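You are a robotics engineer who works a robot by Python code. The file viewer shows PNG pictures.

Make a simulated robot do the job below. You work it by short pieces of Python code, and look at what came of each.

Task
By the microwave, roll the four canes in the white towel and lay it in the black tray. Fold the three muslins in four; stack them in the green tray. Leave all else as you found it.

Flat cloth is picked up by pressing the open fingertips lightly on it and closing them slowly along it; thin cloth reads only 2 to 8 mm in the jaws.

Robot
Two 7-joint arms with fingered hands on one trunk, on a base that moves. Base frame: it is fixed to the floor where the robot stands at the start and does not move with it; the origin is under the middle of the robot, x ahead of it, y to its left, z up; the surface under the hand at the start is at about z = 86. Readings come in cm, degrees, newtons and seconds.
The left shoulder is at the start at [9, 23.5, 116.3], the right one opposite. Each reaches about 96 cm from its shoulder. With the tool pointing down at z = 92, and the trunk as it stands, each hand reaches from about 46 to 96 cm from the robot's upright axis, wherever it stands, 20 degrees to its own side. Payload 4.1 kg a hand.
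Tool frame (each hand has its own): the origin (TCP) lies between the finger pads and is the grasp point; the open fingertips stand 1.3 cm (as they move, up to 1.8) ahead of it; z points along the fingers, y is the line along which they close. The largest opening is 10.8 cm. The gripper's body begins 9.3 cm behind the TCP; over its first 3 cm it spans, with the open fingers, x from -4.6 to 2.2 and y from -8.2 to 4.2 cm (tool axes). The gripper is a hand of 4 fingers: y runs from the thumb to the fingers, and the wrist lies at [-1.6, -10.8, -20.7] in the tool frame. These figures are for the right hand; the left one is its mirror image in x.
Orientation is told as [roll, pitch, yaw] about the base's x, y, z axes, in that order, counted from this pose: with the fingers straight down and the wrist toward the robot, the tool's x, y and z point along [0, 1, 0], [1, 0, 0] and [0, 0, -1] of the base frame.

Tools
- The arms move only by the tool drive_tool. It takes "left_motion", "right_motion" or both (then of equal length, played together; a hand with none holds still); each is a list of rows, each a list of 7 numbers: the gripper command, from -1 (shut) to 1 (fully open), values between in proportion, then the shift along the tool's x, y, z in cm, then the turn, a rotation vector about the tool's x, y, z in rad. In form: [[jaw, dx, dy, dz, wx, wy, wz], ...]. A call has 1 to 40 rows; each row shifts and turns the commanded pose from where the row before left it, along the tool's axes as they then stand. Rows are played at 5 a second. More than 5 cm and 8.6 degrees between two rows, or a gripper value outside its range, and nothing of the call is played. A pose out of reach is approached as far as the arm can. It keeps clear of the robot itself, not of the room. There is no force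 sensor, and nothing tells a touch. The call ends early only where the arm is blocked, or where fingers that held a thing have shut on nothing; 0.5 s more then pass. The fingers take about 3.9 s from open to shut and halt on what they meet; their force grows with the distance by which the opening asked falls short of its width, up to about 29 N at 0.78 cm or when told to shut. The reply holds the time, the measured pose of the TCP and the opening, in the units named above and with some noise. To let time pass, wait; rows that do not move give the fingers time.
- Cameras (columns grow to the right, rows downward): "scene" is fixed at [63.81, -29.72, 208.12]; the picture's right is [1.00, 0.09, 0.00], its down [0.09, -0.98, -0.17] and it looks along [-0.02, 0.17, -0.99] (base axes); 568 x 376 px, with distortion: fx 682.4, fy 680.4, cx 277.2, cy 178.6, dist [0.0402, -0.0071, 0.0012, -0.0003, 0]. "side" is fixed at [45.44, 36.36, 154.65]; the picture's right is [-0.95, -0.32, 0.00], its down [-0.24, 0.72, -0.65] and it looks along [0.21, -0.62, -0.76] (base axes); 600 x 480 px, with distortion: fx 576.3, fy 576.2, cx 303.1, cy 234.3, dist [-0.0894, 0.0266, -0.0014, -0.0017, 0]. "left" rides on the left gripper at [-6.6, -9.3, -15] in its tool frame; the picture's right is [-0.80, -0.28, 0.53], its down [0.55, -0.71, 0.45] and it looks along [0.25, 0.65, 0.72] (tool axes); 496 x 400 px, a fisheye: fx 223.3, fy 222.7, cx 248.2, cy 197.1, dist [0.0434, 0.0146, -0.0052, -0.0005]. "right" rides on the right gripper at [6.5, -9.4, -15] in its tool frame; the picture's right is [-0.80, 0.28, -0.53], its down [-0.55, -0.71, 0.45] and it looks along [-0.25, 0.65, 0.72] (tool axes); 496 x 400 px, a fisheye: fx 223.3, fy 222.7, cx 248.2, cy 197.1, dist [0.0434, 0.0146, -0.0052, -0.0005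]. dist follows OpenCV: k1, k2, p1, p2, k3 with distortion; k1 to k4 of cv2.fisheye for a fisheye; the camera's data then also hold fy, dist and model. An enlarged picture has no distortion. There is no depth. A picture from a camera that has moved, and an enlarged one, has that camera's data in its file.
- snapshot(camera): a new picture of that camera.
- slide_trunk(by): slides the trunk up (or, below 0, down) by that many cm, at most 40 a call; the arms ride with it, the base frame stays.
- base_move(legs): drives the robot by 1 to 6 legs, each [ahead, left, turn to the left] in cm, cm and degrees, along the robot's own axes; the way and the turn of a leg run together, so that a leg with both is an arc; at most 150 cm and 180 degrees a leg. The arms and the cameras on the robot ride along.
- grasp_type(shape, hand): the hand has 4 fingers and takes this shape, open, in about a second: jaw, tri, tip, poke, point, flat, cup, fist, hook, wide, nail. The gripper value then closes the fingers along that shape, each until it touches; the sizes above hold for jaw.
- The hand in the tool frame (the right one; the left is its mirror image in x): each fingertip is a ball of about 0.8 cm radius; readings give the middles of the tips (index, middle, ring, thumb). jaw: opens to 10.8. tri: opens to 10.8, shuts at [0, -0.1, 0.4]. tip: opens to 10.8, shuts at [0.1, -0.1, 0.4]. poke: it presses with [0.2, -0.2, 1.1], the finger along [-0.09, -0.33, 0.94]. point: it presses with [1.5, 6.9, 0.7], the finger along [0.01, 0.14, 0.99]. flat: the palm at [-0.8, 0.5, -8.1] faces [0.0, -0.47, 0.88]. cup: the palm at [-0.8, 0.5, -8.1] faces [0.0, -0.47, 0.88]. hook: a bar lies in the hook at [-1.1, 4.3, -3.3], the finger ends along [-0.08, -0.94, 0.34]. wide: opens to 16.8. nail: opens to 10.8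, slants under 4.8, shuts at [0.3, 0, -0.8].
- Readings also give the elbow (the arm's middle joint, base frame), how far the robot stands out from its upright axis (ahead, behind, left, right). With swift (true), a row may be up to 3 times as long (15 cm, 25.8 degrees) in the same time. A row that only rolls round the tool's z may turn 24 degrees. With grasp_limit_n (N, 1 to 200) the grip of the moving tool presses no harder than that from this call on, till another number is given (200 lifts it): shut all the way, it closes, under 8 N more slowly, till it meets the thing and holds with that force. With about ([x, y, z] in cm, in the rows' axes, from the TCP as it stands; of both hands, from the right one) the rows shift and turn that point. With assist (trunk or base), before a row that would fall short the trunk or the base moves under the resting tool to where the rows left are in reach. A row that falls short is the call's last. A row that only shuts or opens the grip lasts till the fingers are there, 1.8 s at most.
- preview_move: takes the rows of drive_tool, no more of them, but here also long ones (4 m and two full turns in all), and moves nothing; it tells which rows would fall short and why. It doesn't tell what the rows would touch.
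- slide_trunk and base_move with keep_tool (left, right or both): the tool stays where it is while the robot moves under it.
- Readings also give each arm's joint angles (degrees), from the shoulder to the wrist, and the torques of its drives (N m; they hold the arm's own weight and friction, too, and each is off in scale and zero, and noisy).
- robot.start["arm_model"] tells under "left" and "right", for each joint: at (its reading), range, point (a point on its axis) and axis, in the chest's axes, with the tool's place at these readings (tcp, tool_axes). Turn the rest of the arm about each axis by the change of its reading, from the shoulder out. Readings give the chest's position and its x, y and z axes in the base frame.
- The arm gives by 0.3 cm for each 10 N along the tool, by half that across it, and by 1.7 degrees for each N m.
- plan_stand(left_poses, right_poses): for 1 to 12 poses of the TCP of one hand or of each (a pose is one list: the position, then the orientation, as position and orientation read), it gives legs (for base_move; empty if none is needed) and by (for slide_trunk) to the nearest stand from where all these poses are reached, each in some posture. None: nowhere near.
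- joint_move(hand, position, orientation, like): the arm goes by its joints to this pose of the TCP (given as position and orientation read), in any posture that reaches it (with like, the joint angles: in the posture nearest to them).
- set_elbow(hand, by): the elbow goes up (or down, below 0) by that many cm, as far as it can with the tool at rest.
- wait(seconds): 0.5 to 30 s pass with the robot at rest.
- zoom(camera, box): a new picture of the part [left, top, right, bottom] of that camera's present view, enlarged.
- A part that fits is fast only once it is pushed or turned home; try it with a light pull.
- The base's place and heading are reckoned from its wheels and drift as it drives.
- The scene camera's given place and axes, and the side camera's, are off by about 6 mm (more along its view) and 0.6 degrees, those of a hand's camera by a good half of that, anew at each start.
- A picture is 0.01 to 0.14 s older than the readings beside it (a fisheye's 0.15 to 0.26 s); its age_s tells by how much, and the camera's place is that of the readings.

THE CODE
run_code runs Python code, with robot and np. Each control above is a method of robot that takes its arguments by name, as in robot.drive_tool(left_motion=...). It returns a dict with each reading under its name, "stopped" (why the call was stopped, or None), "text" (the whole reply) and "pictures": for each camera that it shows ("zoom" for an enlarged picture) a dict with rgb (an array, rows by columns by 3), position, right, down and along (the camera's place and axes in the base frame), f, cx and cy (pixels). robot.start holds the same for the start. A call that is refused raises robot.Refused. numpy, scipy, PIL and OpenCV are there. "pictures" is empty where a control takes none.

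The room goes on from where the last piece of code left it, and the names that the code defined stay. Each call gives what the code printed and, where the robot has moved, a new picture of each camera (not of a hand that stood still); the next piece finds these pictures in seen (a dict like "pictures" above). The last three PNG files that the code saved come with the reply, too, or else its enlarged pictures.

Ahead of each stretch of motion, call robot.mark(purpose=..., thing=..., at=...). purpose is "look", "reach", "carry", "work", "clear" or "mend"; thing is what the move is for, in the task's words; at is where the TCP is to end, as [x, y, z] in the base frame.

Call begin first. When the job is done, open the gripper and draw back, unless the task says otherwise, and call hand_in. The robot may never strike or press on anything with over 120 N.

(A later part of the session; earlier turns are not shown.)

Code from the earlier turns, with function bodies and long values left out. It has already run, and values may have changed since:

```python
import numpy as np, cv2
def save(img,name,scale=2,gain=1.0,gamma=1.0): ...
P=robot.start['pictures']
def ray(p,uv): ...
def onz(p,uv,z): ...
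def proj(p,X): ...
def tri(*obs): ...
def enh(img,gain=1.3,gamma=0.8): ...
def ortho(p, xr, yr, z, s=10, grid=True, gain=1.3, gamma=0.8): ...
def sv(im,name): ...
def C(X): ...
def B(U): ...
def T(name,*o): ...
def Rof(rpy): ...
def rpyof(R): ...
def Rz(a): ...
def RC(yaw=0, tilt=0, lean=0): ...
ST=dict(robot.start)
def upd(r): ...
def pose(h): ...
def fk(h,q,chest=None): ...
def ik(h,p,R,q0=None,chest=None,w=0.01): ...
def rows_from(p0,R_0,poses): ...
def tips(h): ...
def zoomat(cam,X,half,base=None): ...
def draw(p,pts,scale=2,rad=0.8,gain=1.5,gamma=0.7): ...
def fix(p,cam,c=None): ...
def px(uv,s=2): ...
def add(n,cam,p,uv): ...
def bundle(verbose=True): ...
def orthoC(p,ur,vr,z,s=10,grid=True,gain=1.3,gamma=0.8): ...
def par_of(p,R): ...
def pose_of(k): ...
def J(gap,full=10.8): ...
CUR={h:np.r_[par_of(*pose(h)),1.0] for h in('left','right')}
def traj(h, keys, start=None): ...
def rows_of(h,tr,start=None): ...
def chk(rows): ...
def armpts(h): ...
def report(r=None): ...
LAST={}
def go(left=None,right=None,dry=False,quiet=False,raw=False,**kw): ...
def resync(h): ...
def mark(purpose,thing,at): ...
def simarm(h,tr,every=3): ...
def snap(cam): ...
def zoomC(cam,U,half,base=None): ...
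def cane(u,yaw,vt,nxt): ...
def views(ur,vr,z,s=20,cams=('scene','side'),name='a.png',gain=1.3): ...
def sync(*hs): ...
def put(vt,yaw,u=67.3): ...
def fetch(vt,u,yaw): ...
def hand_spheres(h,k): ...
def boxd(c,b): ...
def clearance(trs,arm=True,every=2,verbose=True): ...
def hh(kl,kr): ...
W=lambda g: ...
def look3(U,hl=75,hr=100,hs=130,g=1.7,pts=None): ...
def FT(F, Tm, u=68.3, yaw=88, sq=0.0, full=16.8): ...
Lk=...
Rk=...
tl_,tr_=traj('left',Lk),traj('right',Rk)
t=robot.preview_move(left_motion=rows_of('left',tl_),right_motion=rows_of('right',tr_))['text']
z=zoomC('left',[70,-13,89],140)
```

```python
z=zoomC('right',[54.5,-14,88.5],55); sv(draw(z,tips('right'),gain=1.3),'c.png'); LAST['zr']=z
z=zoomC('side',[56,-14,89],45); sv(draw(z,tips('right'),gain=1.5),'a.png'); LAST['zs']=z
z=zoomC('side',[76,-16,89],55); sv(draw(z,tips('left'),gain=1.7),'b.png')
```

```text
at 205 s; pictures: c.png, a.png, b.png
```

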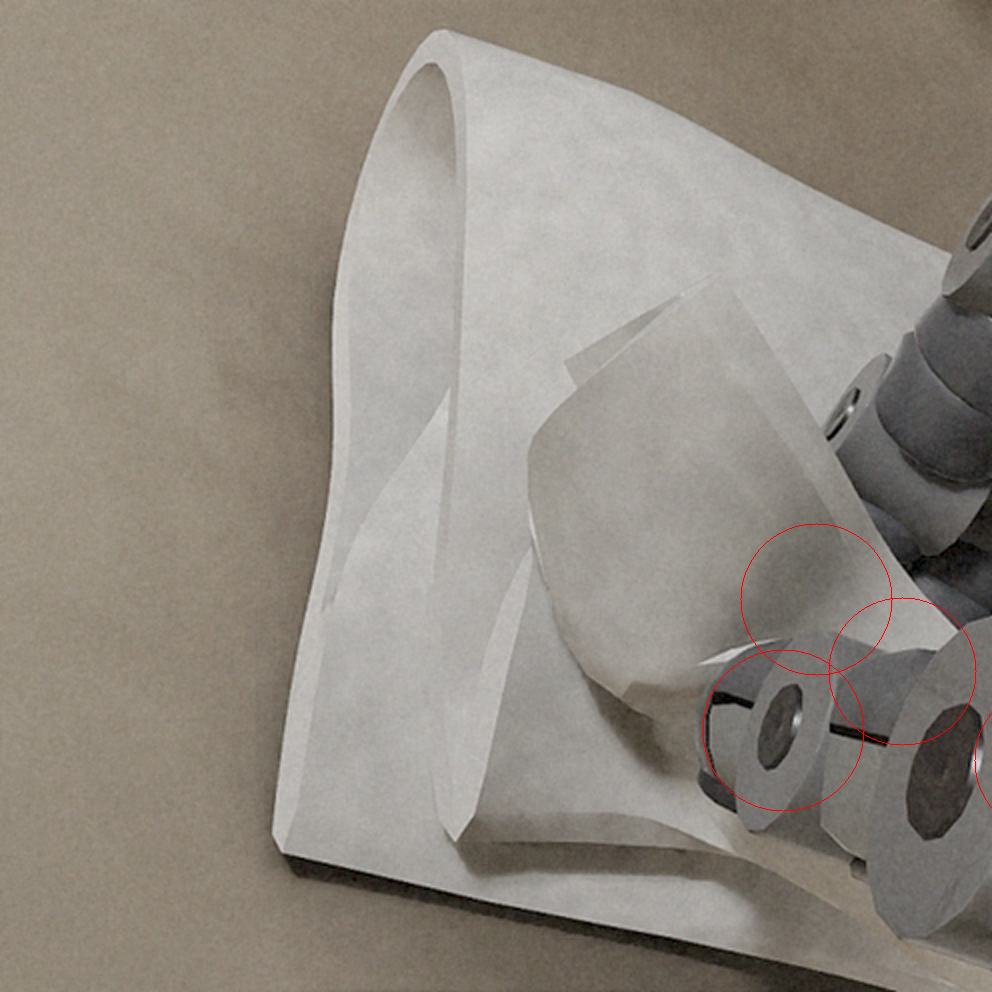

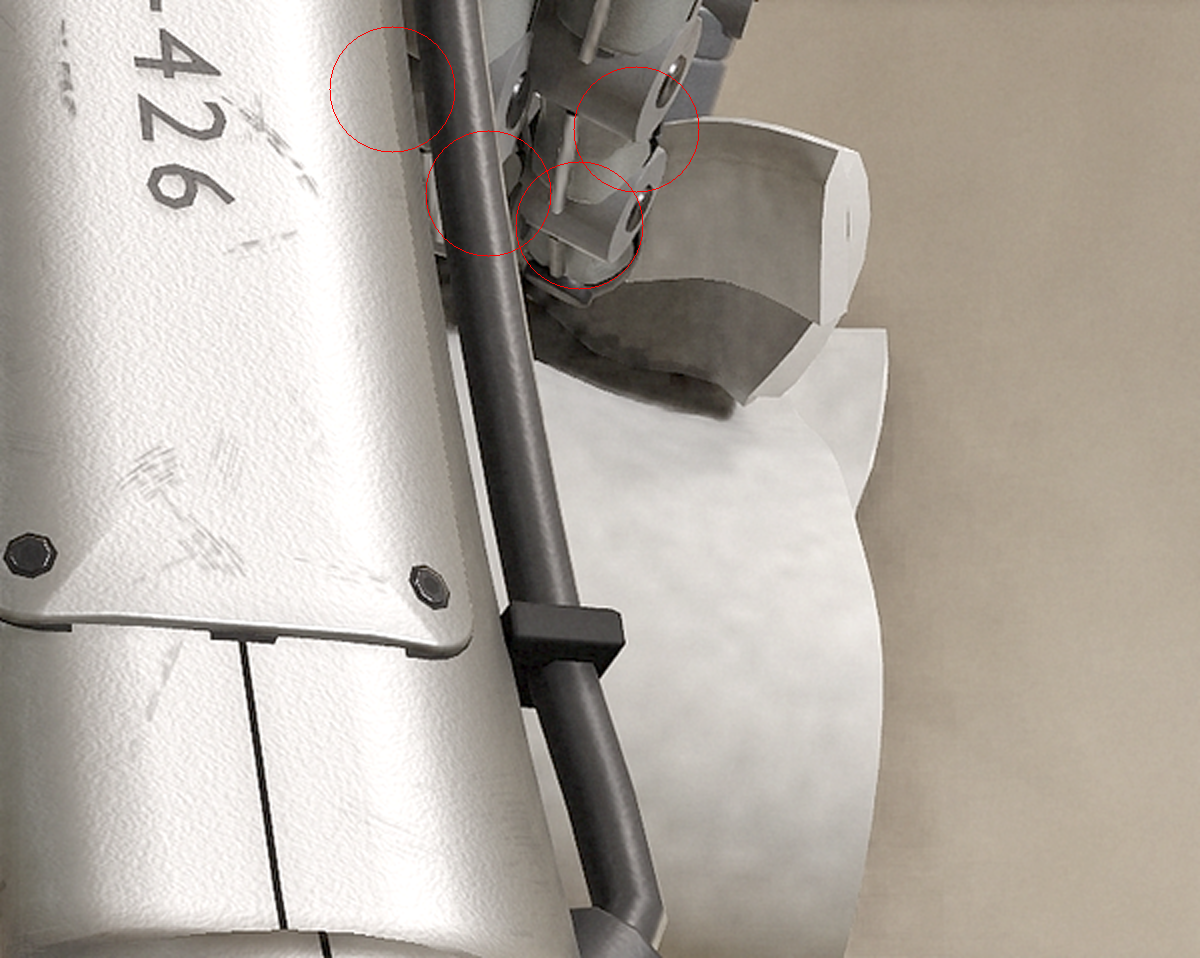

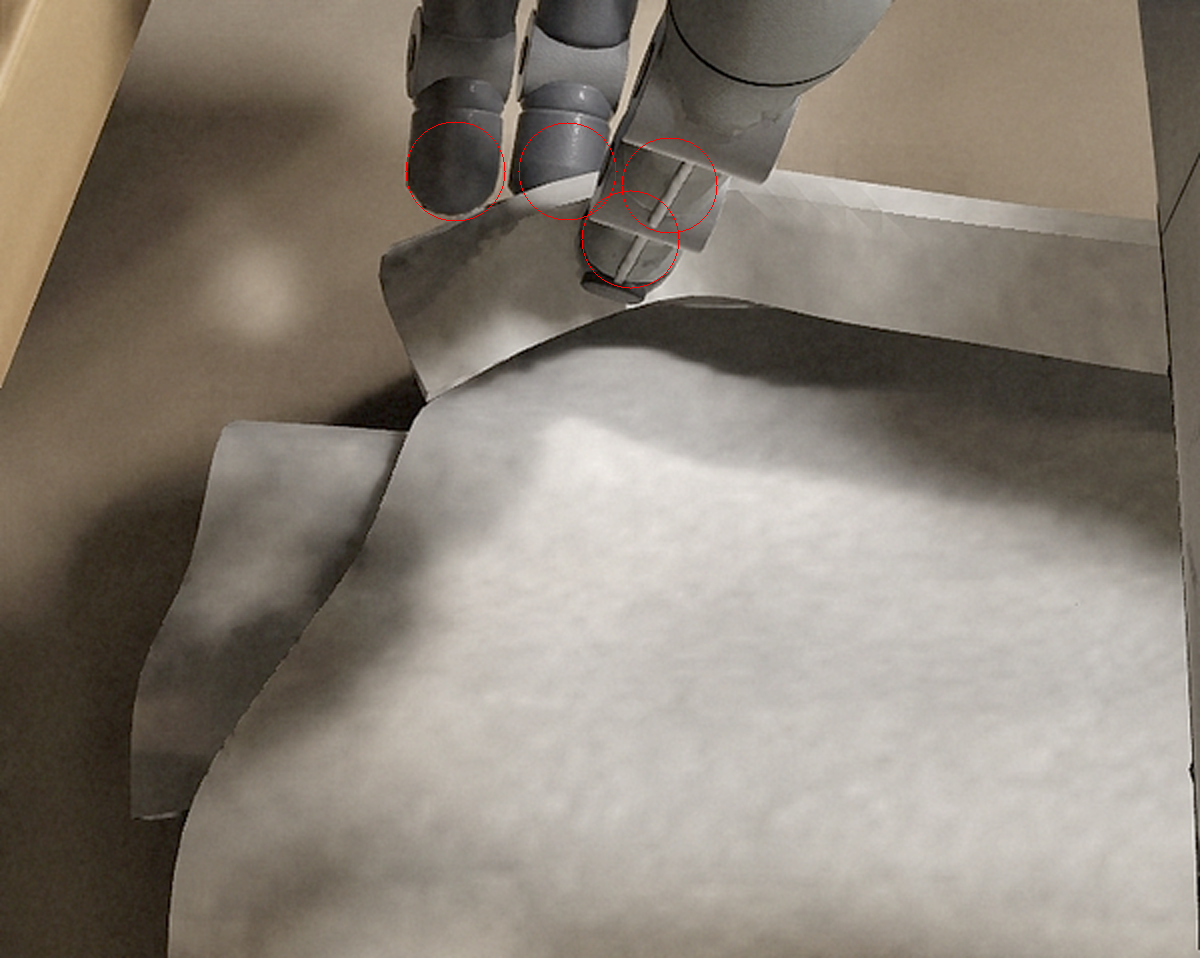

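```python
sync('left','right'); CUR['right'][6]=-1; CUR['left'][6]=-1
Lk=[(4,[76.6,-22.0,88.6,-75,2,22]),(5,[76.8,-23.0,88.5,-75,6,22,J(2.3)]),(3,[76.7,-24.2,88.5,None,None,None,J(2.3)]),(4,[75.5,-27.0,89.2]),(4,[73,-27.5,93.5])]
Rk=[(4,[56.6,-19.6,89.0,74,8,0]),(5,[56.4,-20.7,88.5,76,-4,0,J(2.6)]),(3,[56.2,-23.0,88.3,None,-6,None,J(2.6)]),(4,[55.6,-27.0,88.9]),(4,[53,-29,93.5])]
tl_,tr_=traj('left',Lk),traj('right',Rk); clearance({'left':tl_,'right':tr_},every=1)
t=robot.preview_move(left_motion=rows_of('left',tl_),right_motion=rows_of('right',tr_))['text']; print(t); assert 'every row' in t
for k in tr_[[11,13,14,15,16,17]]:
    p,R=pose_of(k); print(C(p+R@np.array([-0.1,-2.2,0.25])).round(1),C(p+R@np.array([0.9,2.2,0.45])).round(1))
```

```text
close: {('left', 'shelf'): (2.3, 0, 8), ('left', 'btray'): (3.0, 0, 9)} hands (0.3, 8, (np.int64(10), np.int64(0)))
every row is in reach
left fingertips at the last pose, as now bent (base frame): [[77.2, -10.4, 92.7], [79.0, -9.6, 93.4], [79.8, -8.0, 94.6], [77.3, -8.8, 93.1]]
right fingertips at the last pose, as now bent (base frame): [[58.1, -13.9, 92.9], [59.3, -14.2, 92.8], [61.0, -14.6, 93.5], [58.1, -15.8, 93.4]]
[ 55.8 -25.2  88.3] [ 55.8 -20.7  87.6]
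[ 55.5 -27.3  88.4] [ 55.6 -22.8  87.8]
[ 55.4 -28.3  88.6] [ 55.5 -23.9  88. ]
[ 55.2 -29.2  88.9] [ 55.2 -24.7  88.2]
[ 54.6 -29.9  89.8] [ 54.7 -25.4  89.1]
[ 53.7 -30.5  91.3] [ 53.8 -26.   90.7]
at 205 s; pictures: scene, side
```

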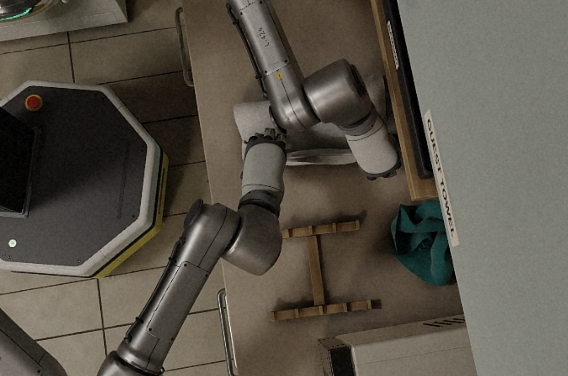

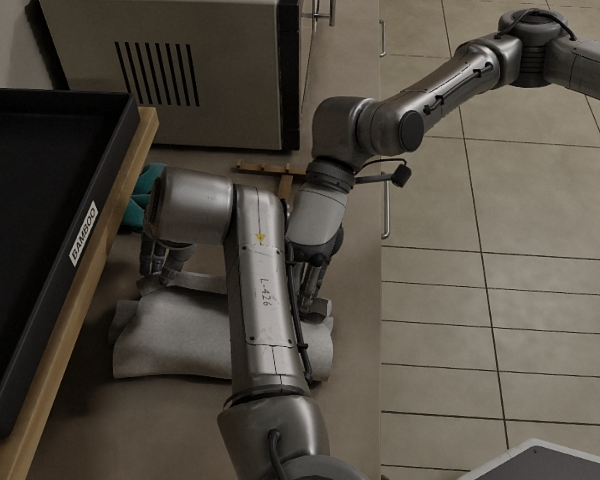

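```python
Lk=[(4,[76.6,-22.0,88.7,-76,-5,21]),(5,[76.7,-22.8,88.6,-77,-3,20,J(2.3)]),(3,[76.7,-23.4,88.6,None,None,None,J(2.3)]),(4,[75.8,-26.5,89.0]),(4,[73,-27.0,93.5,None,None,18])]
Rk=[(4,[56.5,-19.6,89.2,74,16,0]),(5,[56.3,-20.6,88.7,75,12,0,J(2.6)]),(3,[56.1,-22.0,88.5,None,10,None,J(2.6)]),(4,[55.5,-26.5,88.8]),(4,[52.5,-28.5,93.5])]
tl_,tr_=traj('left',Lk),traj('right',Rk); clearance({'left':tl_,'right':tr_},every=1)
t=robot.preview_move(left_motion=rows_of('left',tl_),right_motion=rows_of('right',tr_))['text']; print(t); assert 'every row' in t
mark('clear','white towel',[52.5,-28.5,93.5])
try: go(left=Lk,right=Rk)
except Exception as e: print(e)
z=zoomC('right',[60,-16,88],110); sv(draw(z,[],gain=1.5),'c.png'); LAST['zr']=z
z=zoomC('left',[68,-17,88],150); sv(draw(z,[],gain=1.6),'a.png')
views((46,90),(-35,10),87.5,14,name='b.png')
```

```text
close: {('left', 'shelf'): (1.8, 8, 9), ('left', 'btray'): (2.4, 11, 9)} hands (2.3, 2, (np.int64(10), np.int64(0)))
every row is in reach
left fingertips at the last pose, as now bent (base frame): [[77.0, -9.9, 92.6], [78.9, -9.2, 93.2], [79.9, -7.7, 94.3], [77.1, -8.2, 93.2]]
right fingertips at the last pose, as now bent (base frame): [[57.5, -13.4, 93.3], [58.7, -13.6, 93.1], [60.4, -14.3, 93.7], [57.5, -15.4, 93.3]]
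t 209.8 wall 35.2 stopped None
left [ 73.2 -26.9  93.5 -77.2  -3.3  18.2] err [ 0.16  0.1  -0.03 -0.2  -0.3   0.2 ] gap 2.28 elbow [ 51.  13. 110.] q [78.2, 19.9, -63.6, 74.7, 58.6, -62.1, 1.1]
right [ 52.5 -28.2  93.5  74.9  10.3   0.2] err [-0.02  0.3   0.02 -0.1   0.3   0.2 ] gap 2.5 elbow [ 20. -59. 113.] q [60.3, 65.5, -53.4, 113.5, 112.8, -54.9, -37.5]
at 210 s; pictures: scene, right, left, side, c.png, a.png, b.png
```

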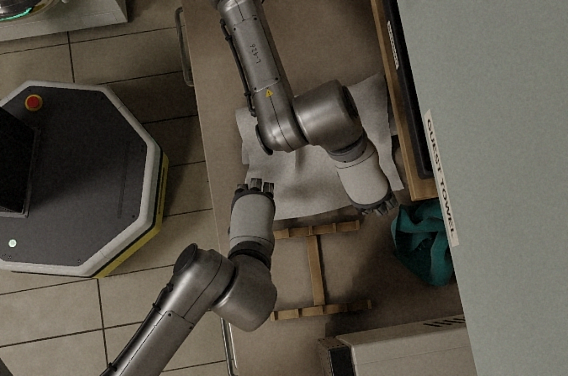

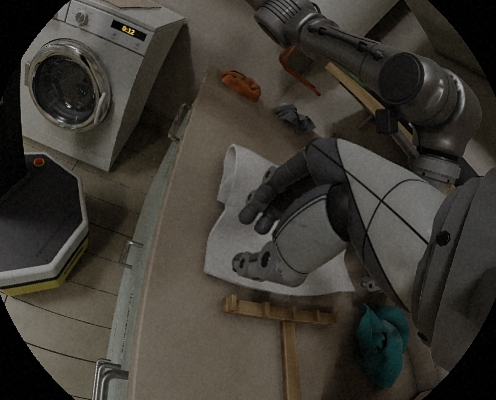

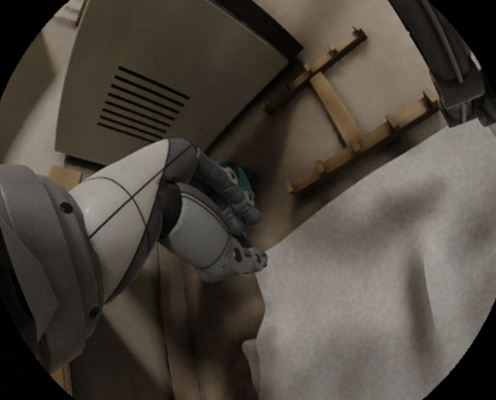

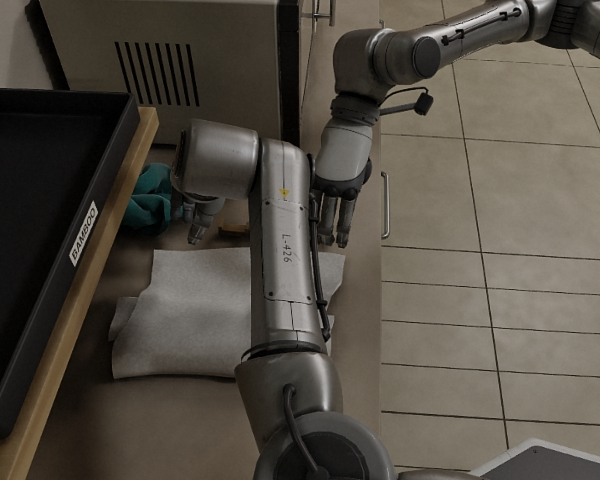

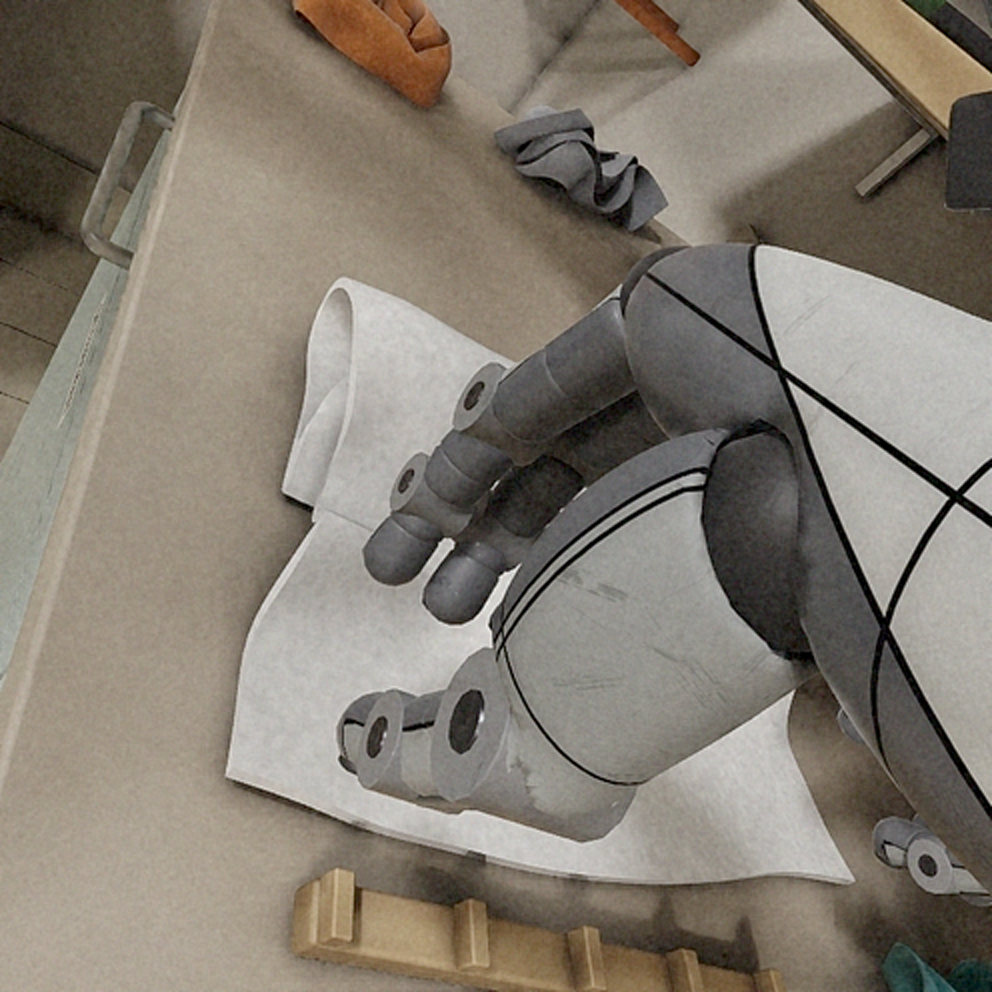

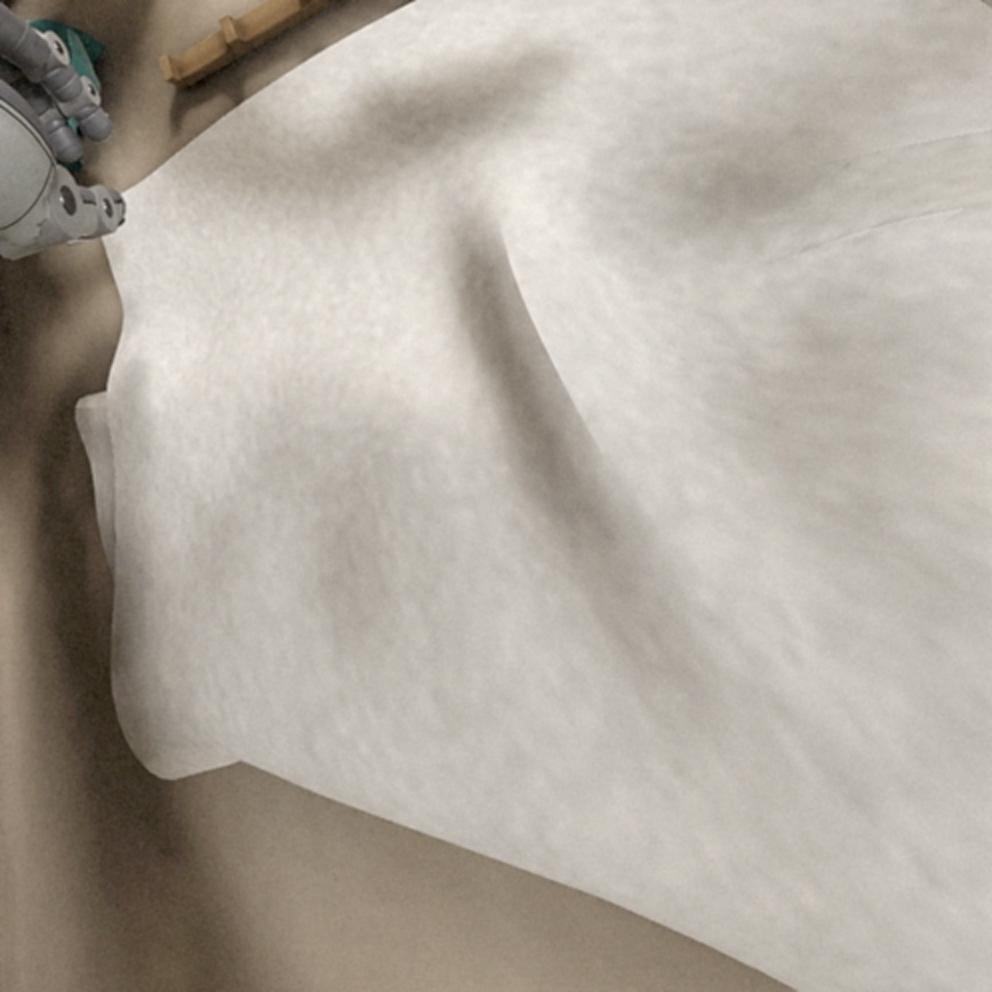

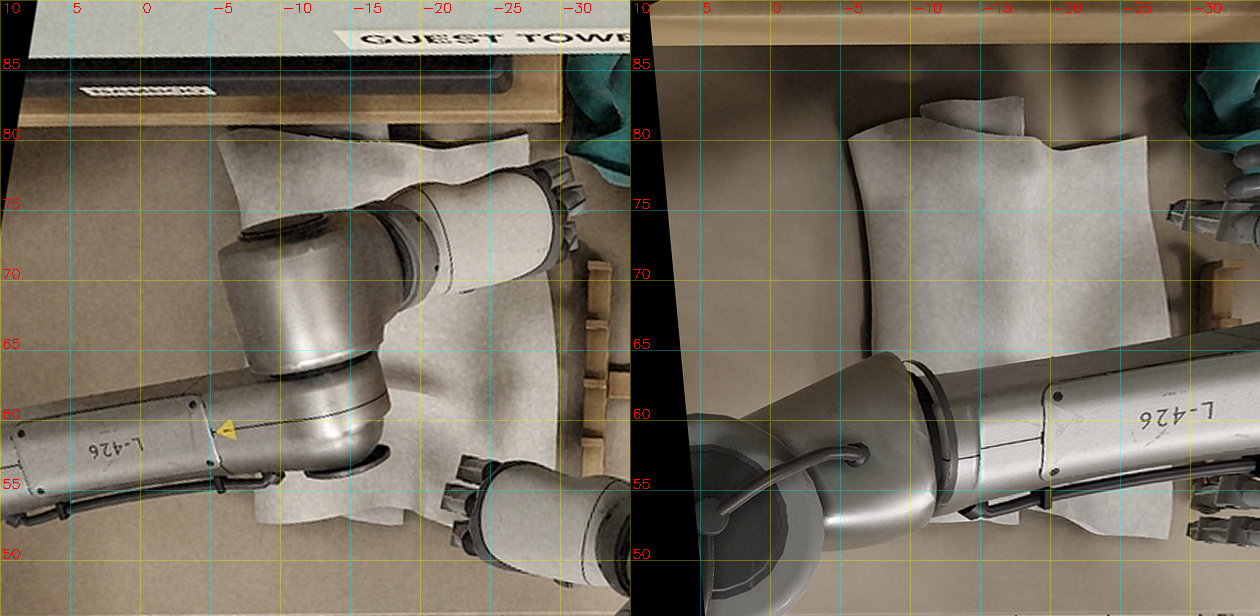

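```python
b=fix(P['side'],'side')
sv(np.hstack([orthoC(b,(72,106),(-36,16),110.3,12,gain=3),orthoC(b,(72,106),(-36,16),113.7,12,gain=3)]),'a.png')
for k in ([89.5,-8,112.2,0,5,0,0],[89.5,-8,112.2,0,15,0,0],[89.5,-8,112.2,0,25,0,0],[84,-8,118,0,20,0,0],[74,-8,118,0,20,0,0]):
    q,e=ik('left',*pose_of(np.array(k,float)),q0=np.array([70,20,-60,60,20,-50,-60.])); pts=C(fk('left',q)[2]); print(k,q.round(0),round(e,2),pts[3].round(0),pts[5].round(0))
print([ (j['range']) for j in robot.start['arm_model']['left']['joints']] if 'joints' in robot.start['arm_model']['left'] else robot.start['arm_model']['left'])
```

```text
[89.5, -8, 112.2, 0, 5, 0, 0] [ 85.  15. -23.  45.  18. -86.  40.] 0.0 [ 51.   9. 116.] [ 77.  -6. 132.]
[89.5, -8, 112.2, 0, 15, 0, 0] [ 77.  13. -19.  57.   5. -85.  40.] 0.0 [ 51.   9. 110.] [ 74.  -6. 129.]
[89.5, -8, 112.2, 0, 25, 0, 0] [ 71.  10. -16.  65.  -7. -80.  40.] 0.0 [ 50.  10. 106.] [ 71.  -6. 126.]
[84, -8, 118, 0, 20, 0, 0] [ 75.   9. -12.  73.  -5. -95.  35.] 0.0 [ 50.   8. 108.] [ 67.  -6. 134.]
[74, -8, 118, 0, 20, 0, 0] [  70.   -1.   -7.   92.  -18. -109.   27.] 0.0 [ 46.   4. 103.] [ 57.  -6. 134.]
{'at': [68.92, 54.09, -54.77, 129.1, 53.85, -96.66, 81.64], 'range': [[-66.0, 170.0], [-23.0, 147.0], [-147.0, 147.0], [2.0, 144.0], [-164.0, 164.0], [-115.0, 115.0], [-172.0, 172.0]], 'point': [[6.58, 16.65, 0.04], [8.6, 23.6, 1.37], [17.17, 31.17, 0.28], [39.28, 46.51, -1.77], [42.9, 36.29, 0.21], [49.04, 15.19, 8.18], [52.37, 15.19, 3.81]], 'axis': [[0.0011, -0.9556, -0.2948], [0.3564, -0.2751, 0.8929], [-0.7465, -0.6586, 0.095], [0.0331, -0.1794, -0.9832], [-0.045, 0.9825, -0.1807], [-0.7867, -0.1464, -0.5998], [-0.6064, 0.0005, 0.7952]], 'slides': [False, False, False, False, False, False, False], 'tcp': [59.98, 13.55, -12.45], 'tool_axes':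 [[-0.0005, 1.0, -0.001], [1.0, 0.0005, 0.0057], [0.0057, -0.001, -1.0]]}
at 210 s; pictures: a.png
```

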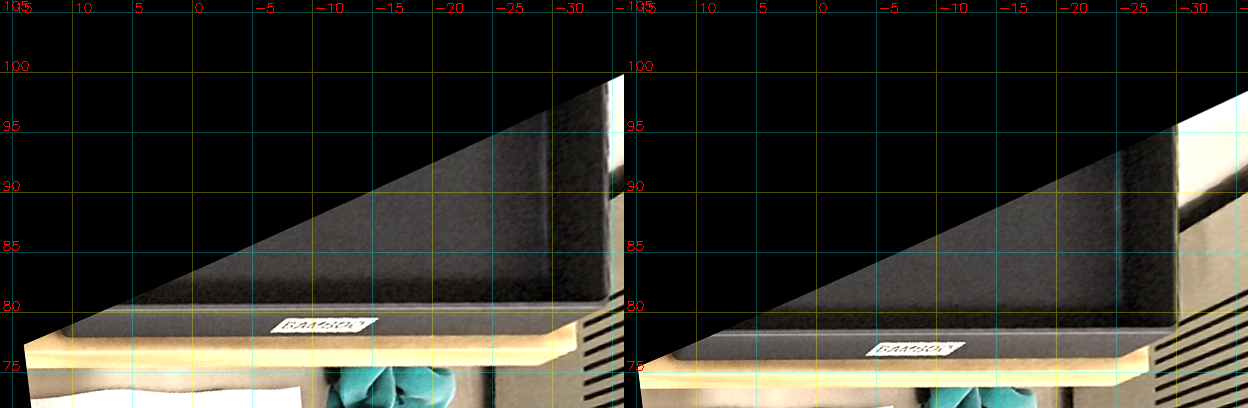

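```python
mark('reach','white towel',[66.1,-12.4,89.5])
r=upd(robot.grasp_type(shape='wide',hand='left')); sync('left','right'); CUR['left'][6]=1; CUR['right'][6]=J(2.6)
Lk=[(3,[72,-25,94.5,-78,-2,16,1]),(9,[66.1,-12.6,93,-90,2,0,W(13.5)]),(3,[66.1,-12.6,90])]
Rk=[(3,[51,-31,96,68,10,0]),(14,[58,-39,100,5,10,0,J(5)])]
tl_,tr_=traj('left',Lk),traj('right',Rk); tl_=np.vstack([tl_,tl_[-1:],tl_[-1:]]); clearance({'left':tl_,'right':tr_},every=1)
t=robot.preview_move(left_motion=rows_of('left',tl_),right_motion=rows_of('right',tr_))['text']; print(t); assert 'every row' in t
go(left=Lk,right=Rk)
print(C(tips('left')).round(1),ST['left_fingertips'])
z=zoomC('left',[64,-13,88],130); sv(draw(z,tips('left'),gain=1.6),'a.png')
views((46,90),(-35,10),87.5,14,name='b.png')
z=zoomC('right',[64,-15,88],90); sv(draw(z,tips('left'),gain=1.5),'c.png')
```

```text
close: {('left', 'shelf'): (2.8, 0, 1), ('left', 'btray'): (3.7, 16, 9)} hands (6.6, 0, (np.int64(10), np.int64(0)))
every row is in reach
left fingertips at the last pose, as now bent (base frame): [[68.4, -5.6, 92.2], [70.3, -5.1, 92.2], [72.0, -4.7, 92.4], [65.9, 12.3, 91.1]]
right fingertips at the last pose, as now bent (base frame): [[67.3, -22.6, 100.0], [68.0, -24.4, 99.9], [68.4, -26.0, 100.4], [63.6, -24.9, 99.4]]
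t 214.8 wall 4.6 stopped None
left [ 66.  -12.6  90.  -89.6   2.   -0.2] err [-0.1   0.01  0.02  0.4   0.   -0.2 ] gap 13.37 elbow [ 50.  29. 106.] q [63.7, 40.5, -53.6, 97.0, 84.3, -62.7, -14.1]
right [ 58.1 -39.  100.1   4.9   9.8  -0. ] err [ 0.06  0.02  0.07 -0.1  -0.2  -0.  ] gap 4.85 elbow [ 16. -61. 115.] q [59.8, 73.9, -56.8, 124.8, 51.3, -58.3, 55.6]
[[ 65.1 -20.   90.8]
 [ 67.1 -20.1  90.7]
 [ 68.7 -20.2  91. ]
 [ 66.9  -5.2  90.2]] [[-0.91, 7.45, -0.53], [1.03, 7.5, -0.43], [2.62, 7.61, -0.74], [0.92, -7.37, -0.44]]
at 215 s; pictures: scene, right, left, side, a.png, b.png, c.png
```

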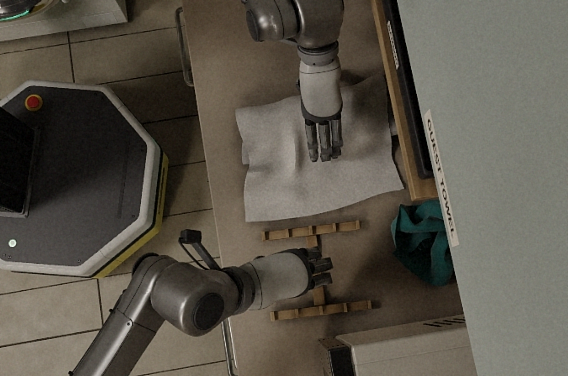

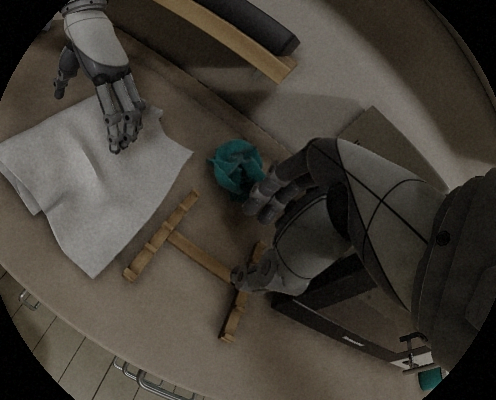

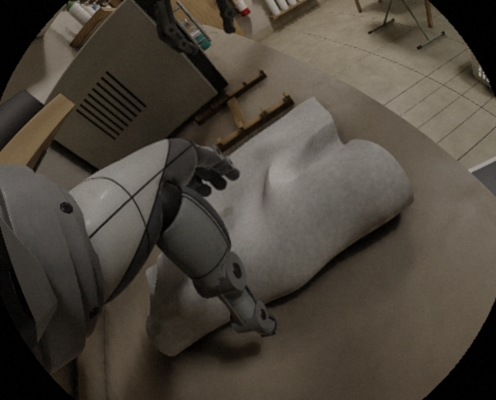

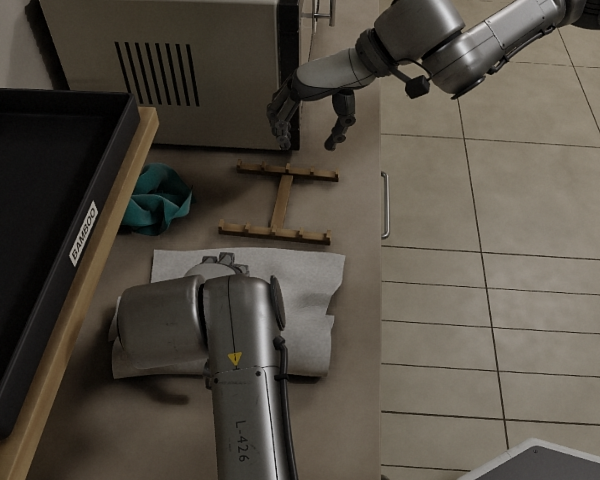

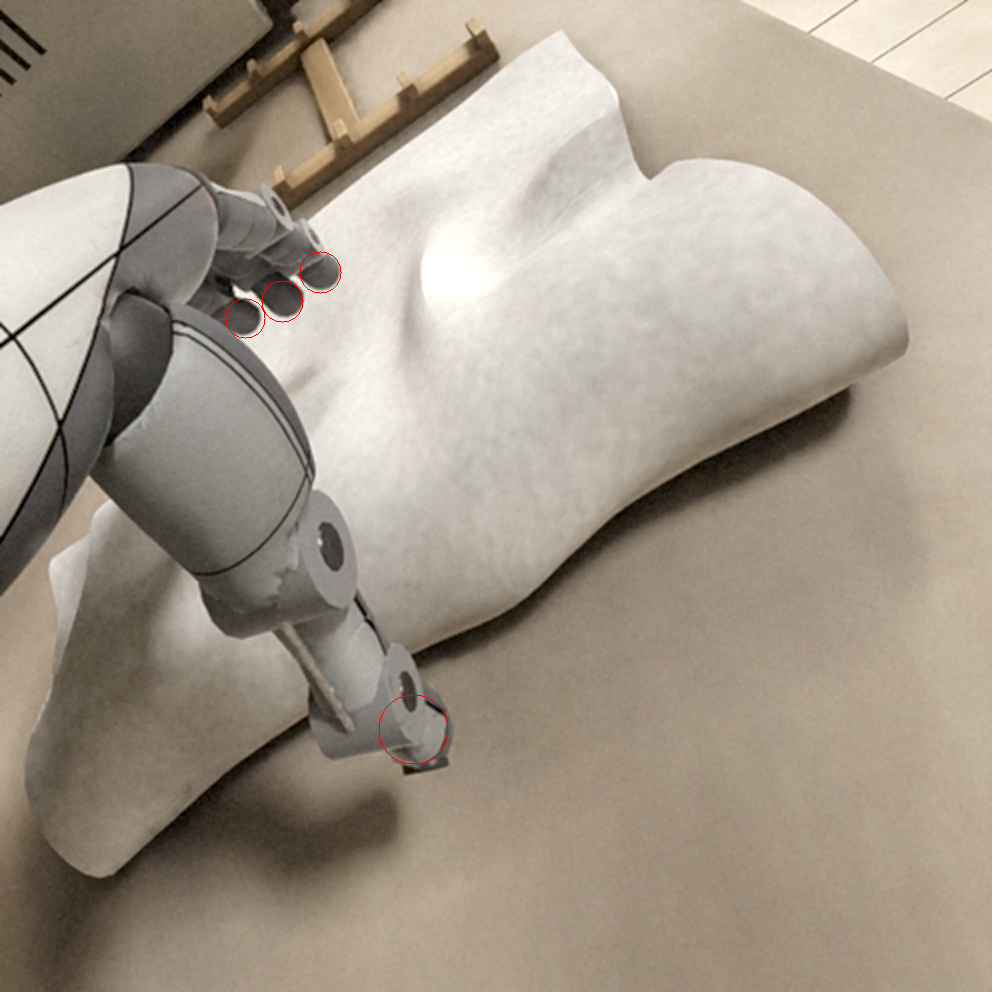

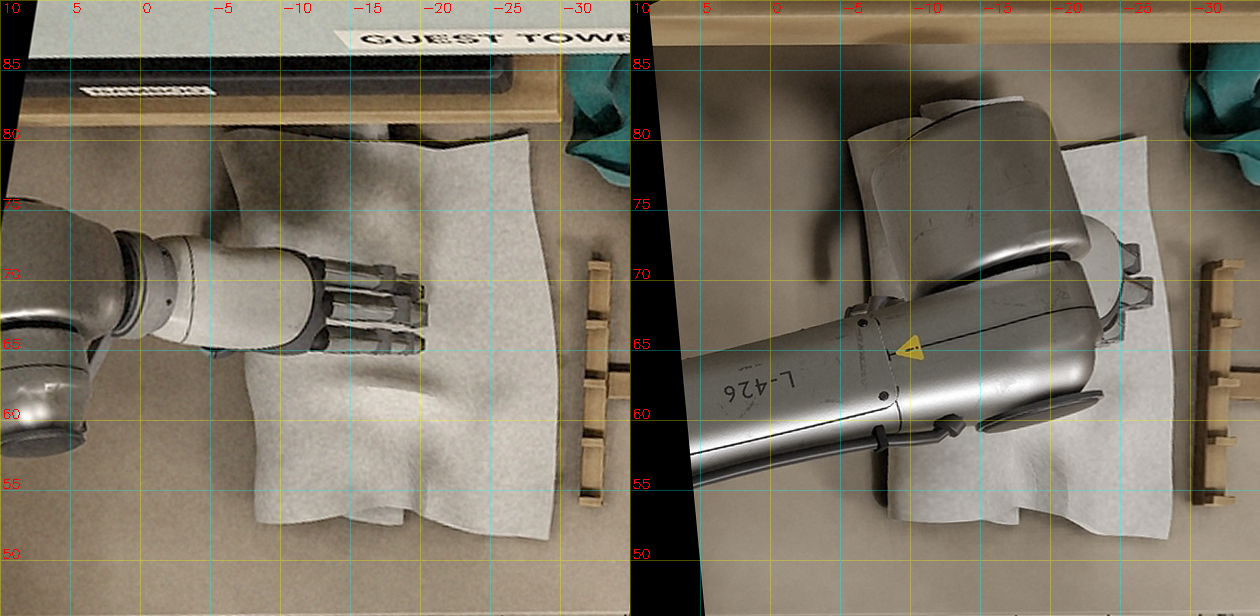

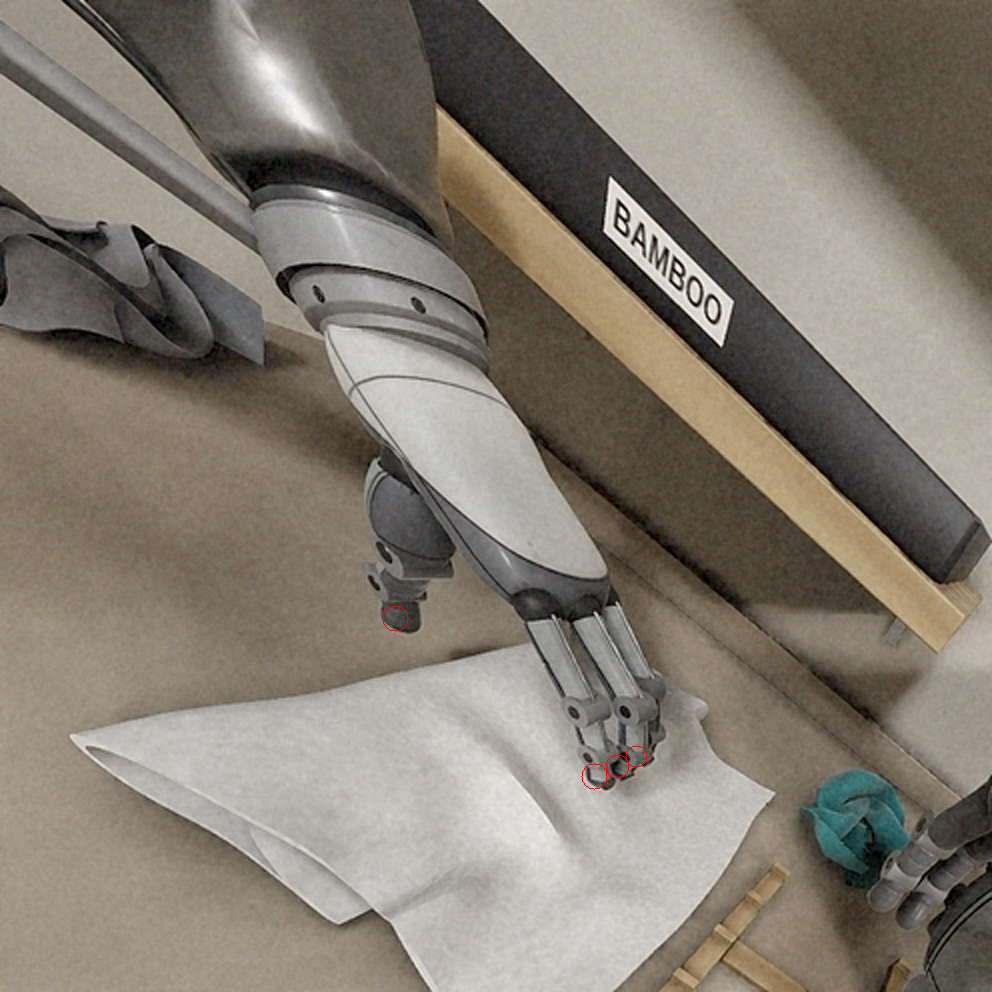

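```python
sync('left'); CUR['left'][6]=W(13.5)
mark('reach','white towel',[66.1,-11.2,87.5])
try: go(left=[(4,[66.1,-12.6,86.75,-90,2.3,0]),(5,[66.1,-12.5,87.45,-90,2.5,0,W(10.6)]),(6,[66.1,-11.1,87.55,-90,3,0,W(7.6)]),(2,[])],grasp_limit_n=12)
except Exception as e: print(e)
print(C(tips('left')).round(1),ST['left_fingertips'])
z=zoomC('left',[64,-13,88],130); sv(draw(z,tips('left'),gain=1.6),'a.png')
views((46,90),(-35,10),87.5,14,name='b.png')
z=zoomC('right',[62,-15,88],75); sv(draw(z,tips('left'),gain=1.5),'c.png')
```

```text
t 218.6 wall 22.8 stopped None
left [ 66.1 -11.1  87.6 -90.2   3.2   0.1] err [-0.04  0.04  0.03 -0.2   0.2   0.1 ] gap 8.64 elbow [ 50.  30. 105.] q [60.3, 41.6, -53.2, 97.7, 83.9, -60.6, -17.3]
right [ 58.  -39.  100.1   5.    9.8  -0. ] err [ 0.05  0.04  0.08  0.   -0.2  -0.  ] gap 4.87 elbow [ 16. -61. 115.] q [59.8, 73.9, -56.9, 124.8, 51.3, -58.3, 55.5]
[[ 65.1 -16.3  87.2]
 [ 67.1 -15.7  87.4]
 [ 68.7 -15.8  87.8]
 [ 66.5  -6.9  86.9]] [[-0.94, 5.19, 0.64], [1.03, 4.6, 0.46], [2.69, 4.78, 0.01], [0.42, -4.2, 0.41]]
at 219 s; pictures: scene, left, side, a.png, b.png, c.png
```

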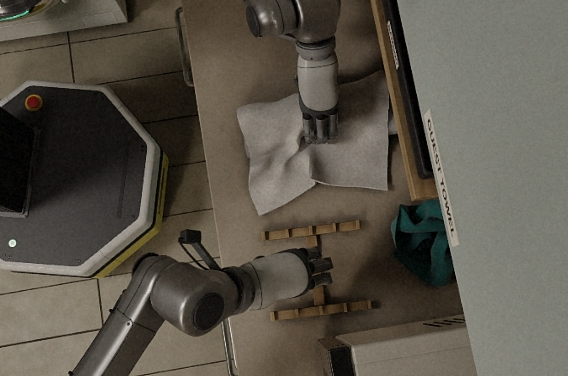

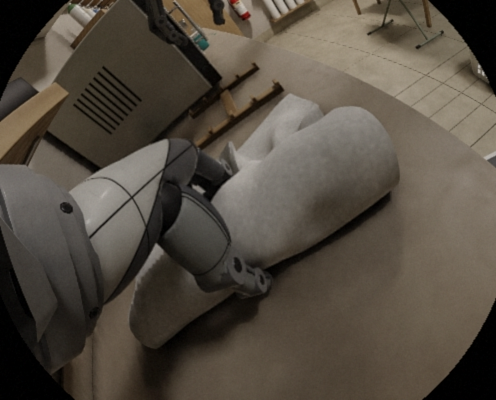

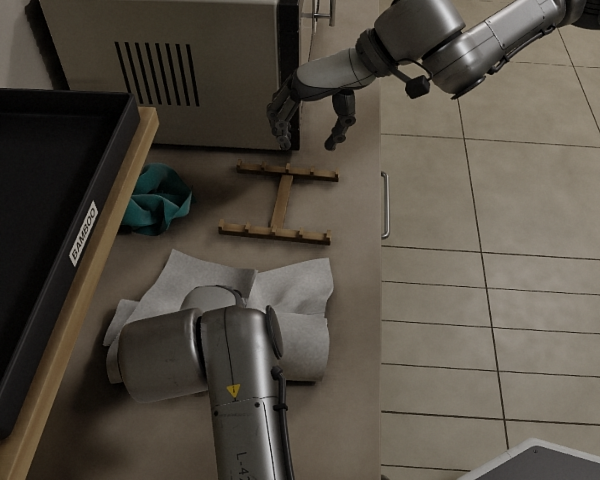

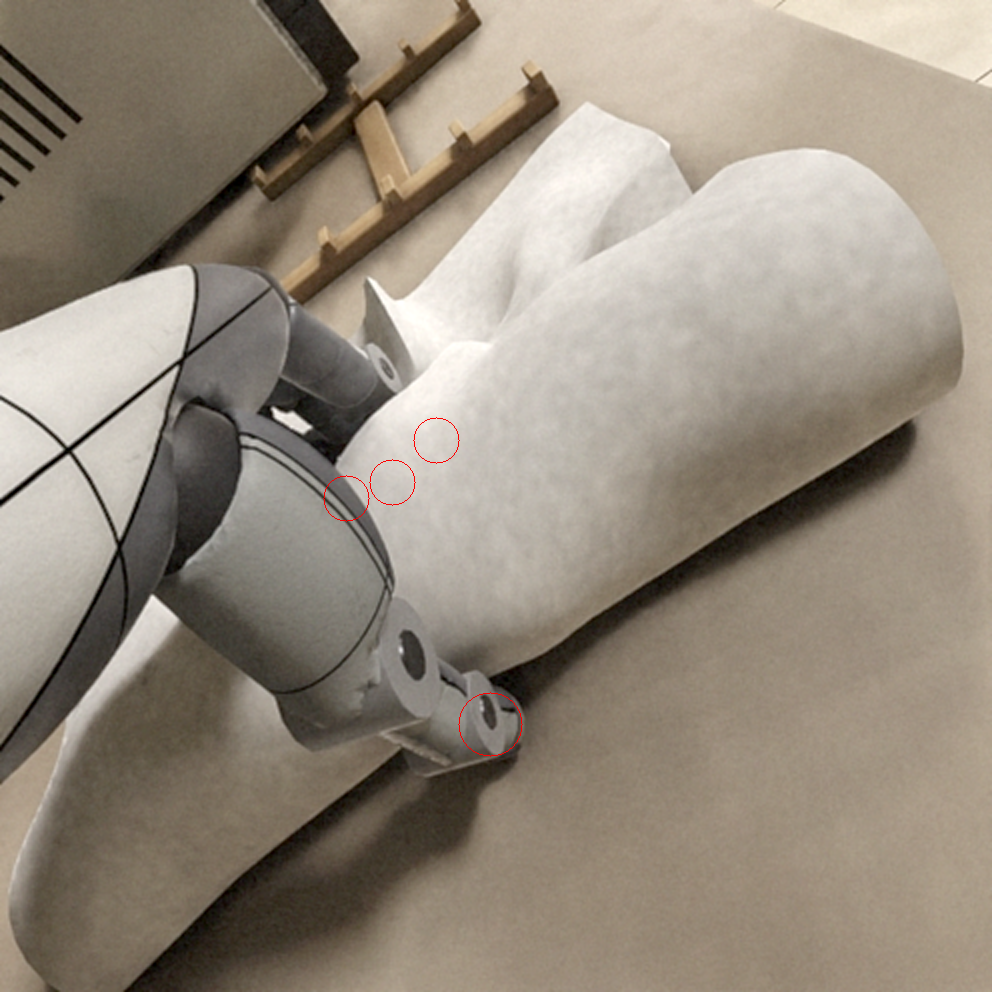

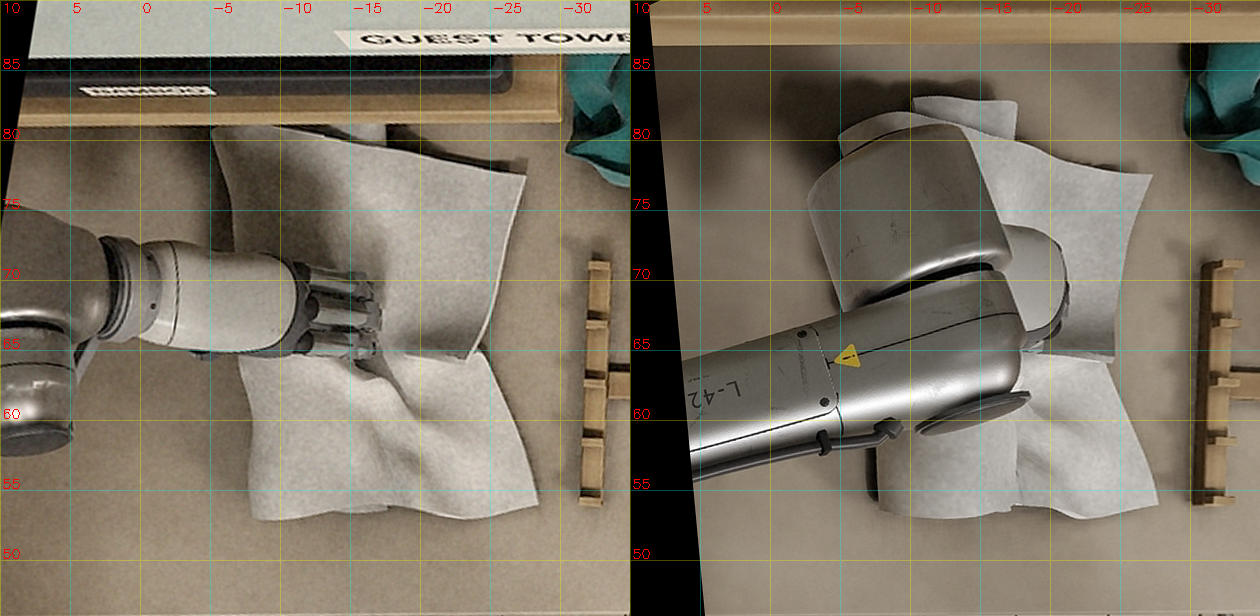

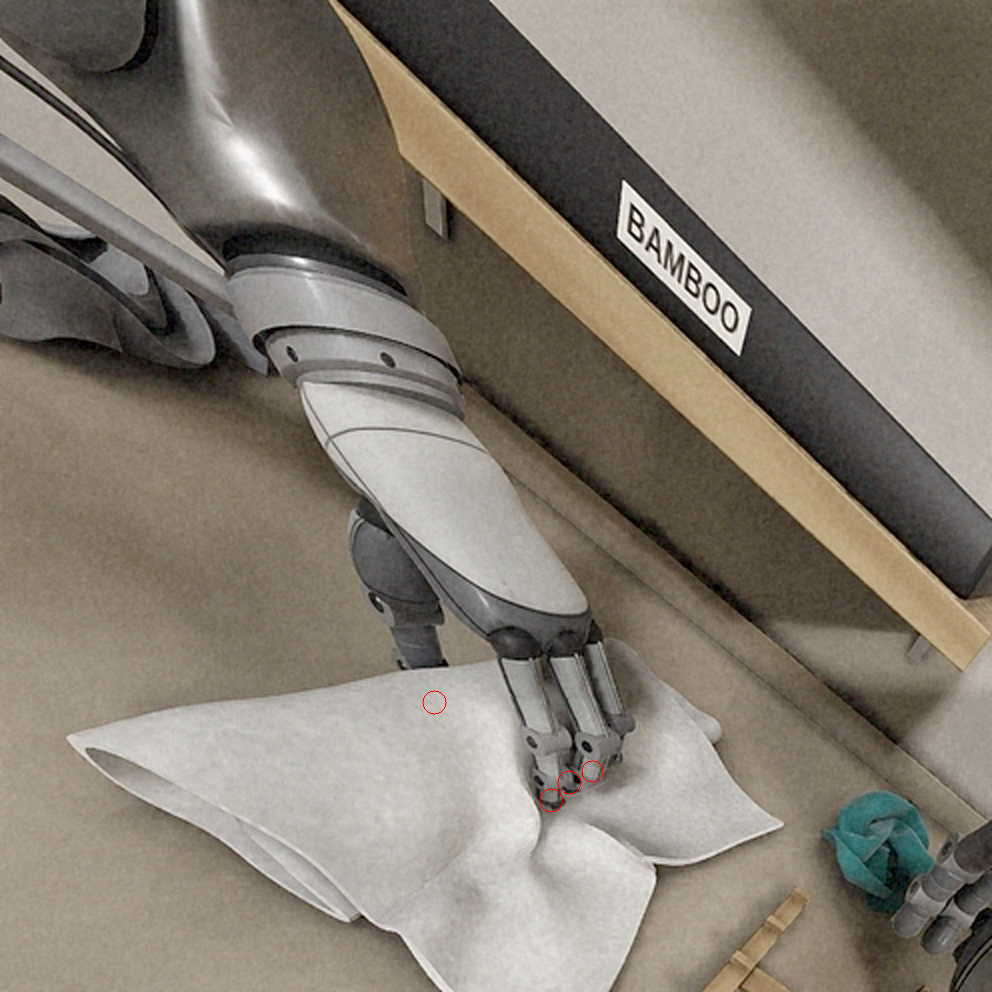

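```python
def FL(F,Tm,g,u=66.1):
    F=np.array(F,float);Tm=np.array(Tm,float); t=np.arctan2(F[1]-Tm[1],Tm[0]-F[0]); m=(F+Tm)/2
    return [u,m[0]+0.45*np.sin(t),m[1]+0.45*np.cos(t),-90,np.degrees(t)+0.5,0,W(g)]
mark('work','white towel',[66.1,-10,88.5])
ks=[(4,FL((-15.6,88.4),(-6.9,86.9),6.6)),(4,FL((-14.6,89.2),(-6.9,86.9),5.6)),(4,FL((-13.5,89.3),(-6.9,86.9),4.4)),(2,[])]
try: go(left=ks,grasp_limit_n=6)
except Exception as e: print(e)
print(C(tips('left')).round(1),ST['left_fingertips'])
z=zoomC('left',[64,-13,88],130); sv(draw(z,tips('left'),gain=1.6),'a.png')
views((46,90),(-35,10),87.5,14,name='b.png')
z=zoomC('right',[62,-15,88],75); sv(draw(z,tips('left'),gain=1.5),'c.png')
```

```text
t 222.5 wall 27.0 stopped None
left [ 66.1 -10.   88.7 -90.3  20.9   0. ] err [ 0.01  0.03  0.16 -0.3   0.42  0.  ] gap 4.63 elbow [ 47.  35. 101.] q [50.2, 44.6, -43.4, 100.2, 92.8, -50.3, -29.6]
right [ 58.  -38.9 100.1   5.    9.8  -0. ] err [ 0.04  0.06  0.08  0.   -0.2  -0.  ] gap 4.87 elbow [ 16. -61. 115.] q [59.8, 73.9, -56.9, 124.8, 51.3, -58.2, 55.5]
[[ 65.2 -13.1  89.5]
 [ 67.1 -13.   89.4]
 [ 68.8 -12.7  89.7]
 [ 66.3  -7.4  87.5]] [[-0.86, 3.2, 0.32], [1.05, 3.11, 0.37], [2.69, 2.89, -0.03], [0.21, -2.86, 0.18]]
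at 222 s; pictures: scene, left, side, a.png, b.png, c.png
```

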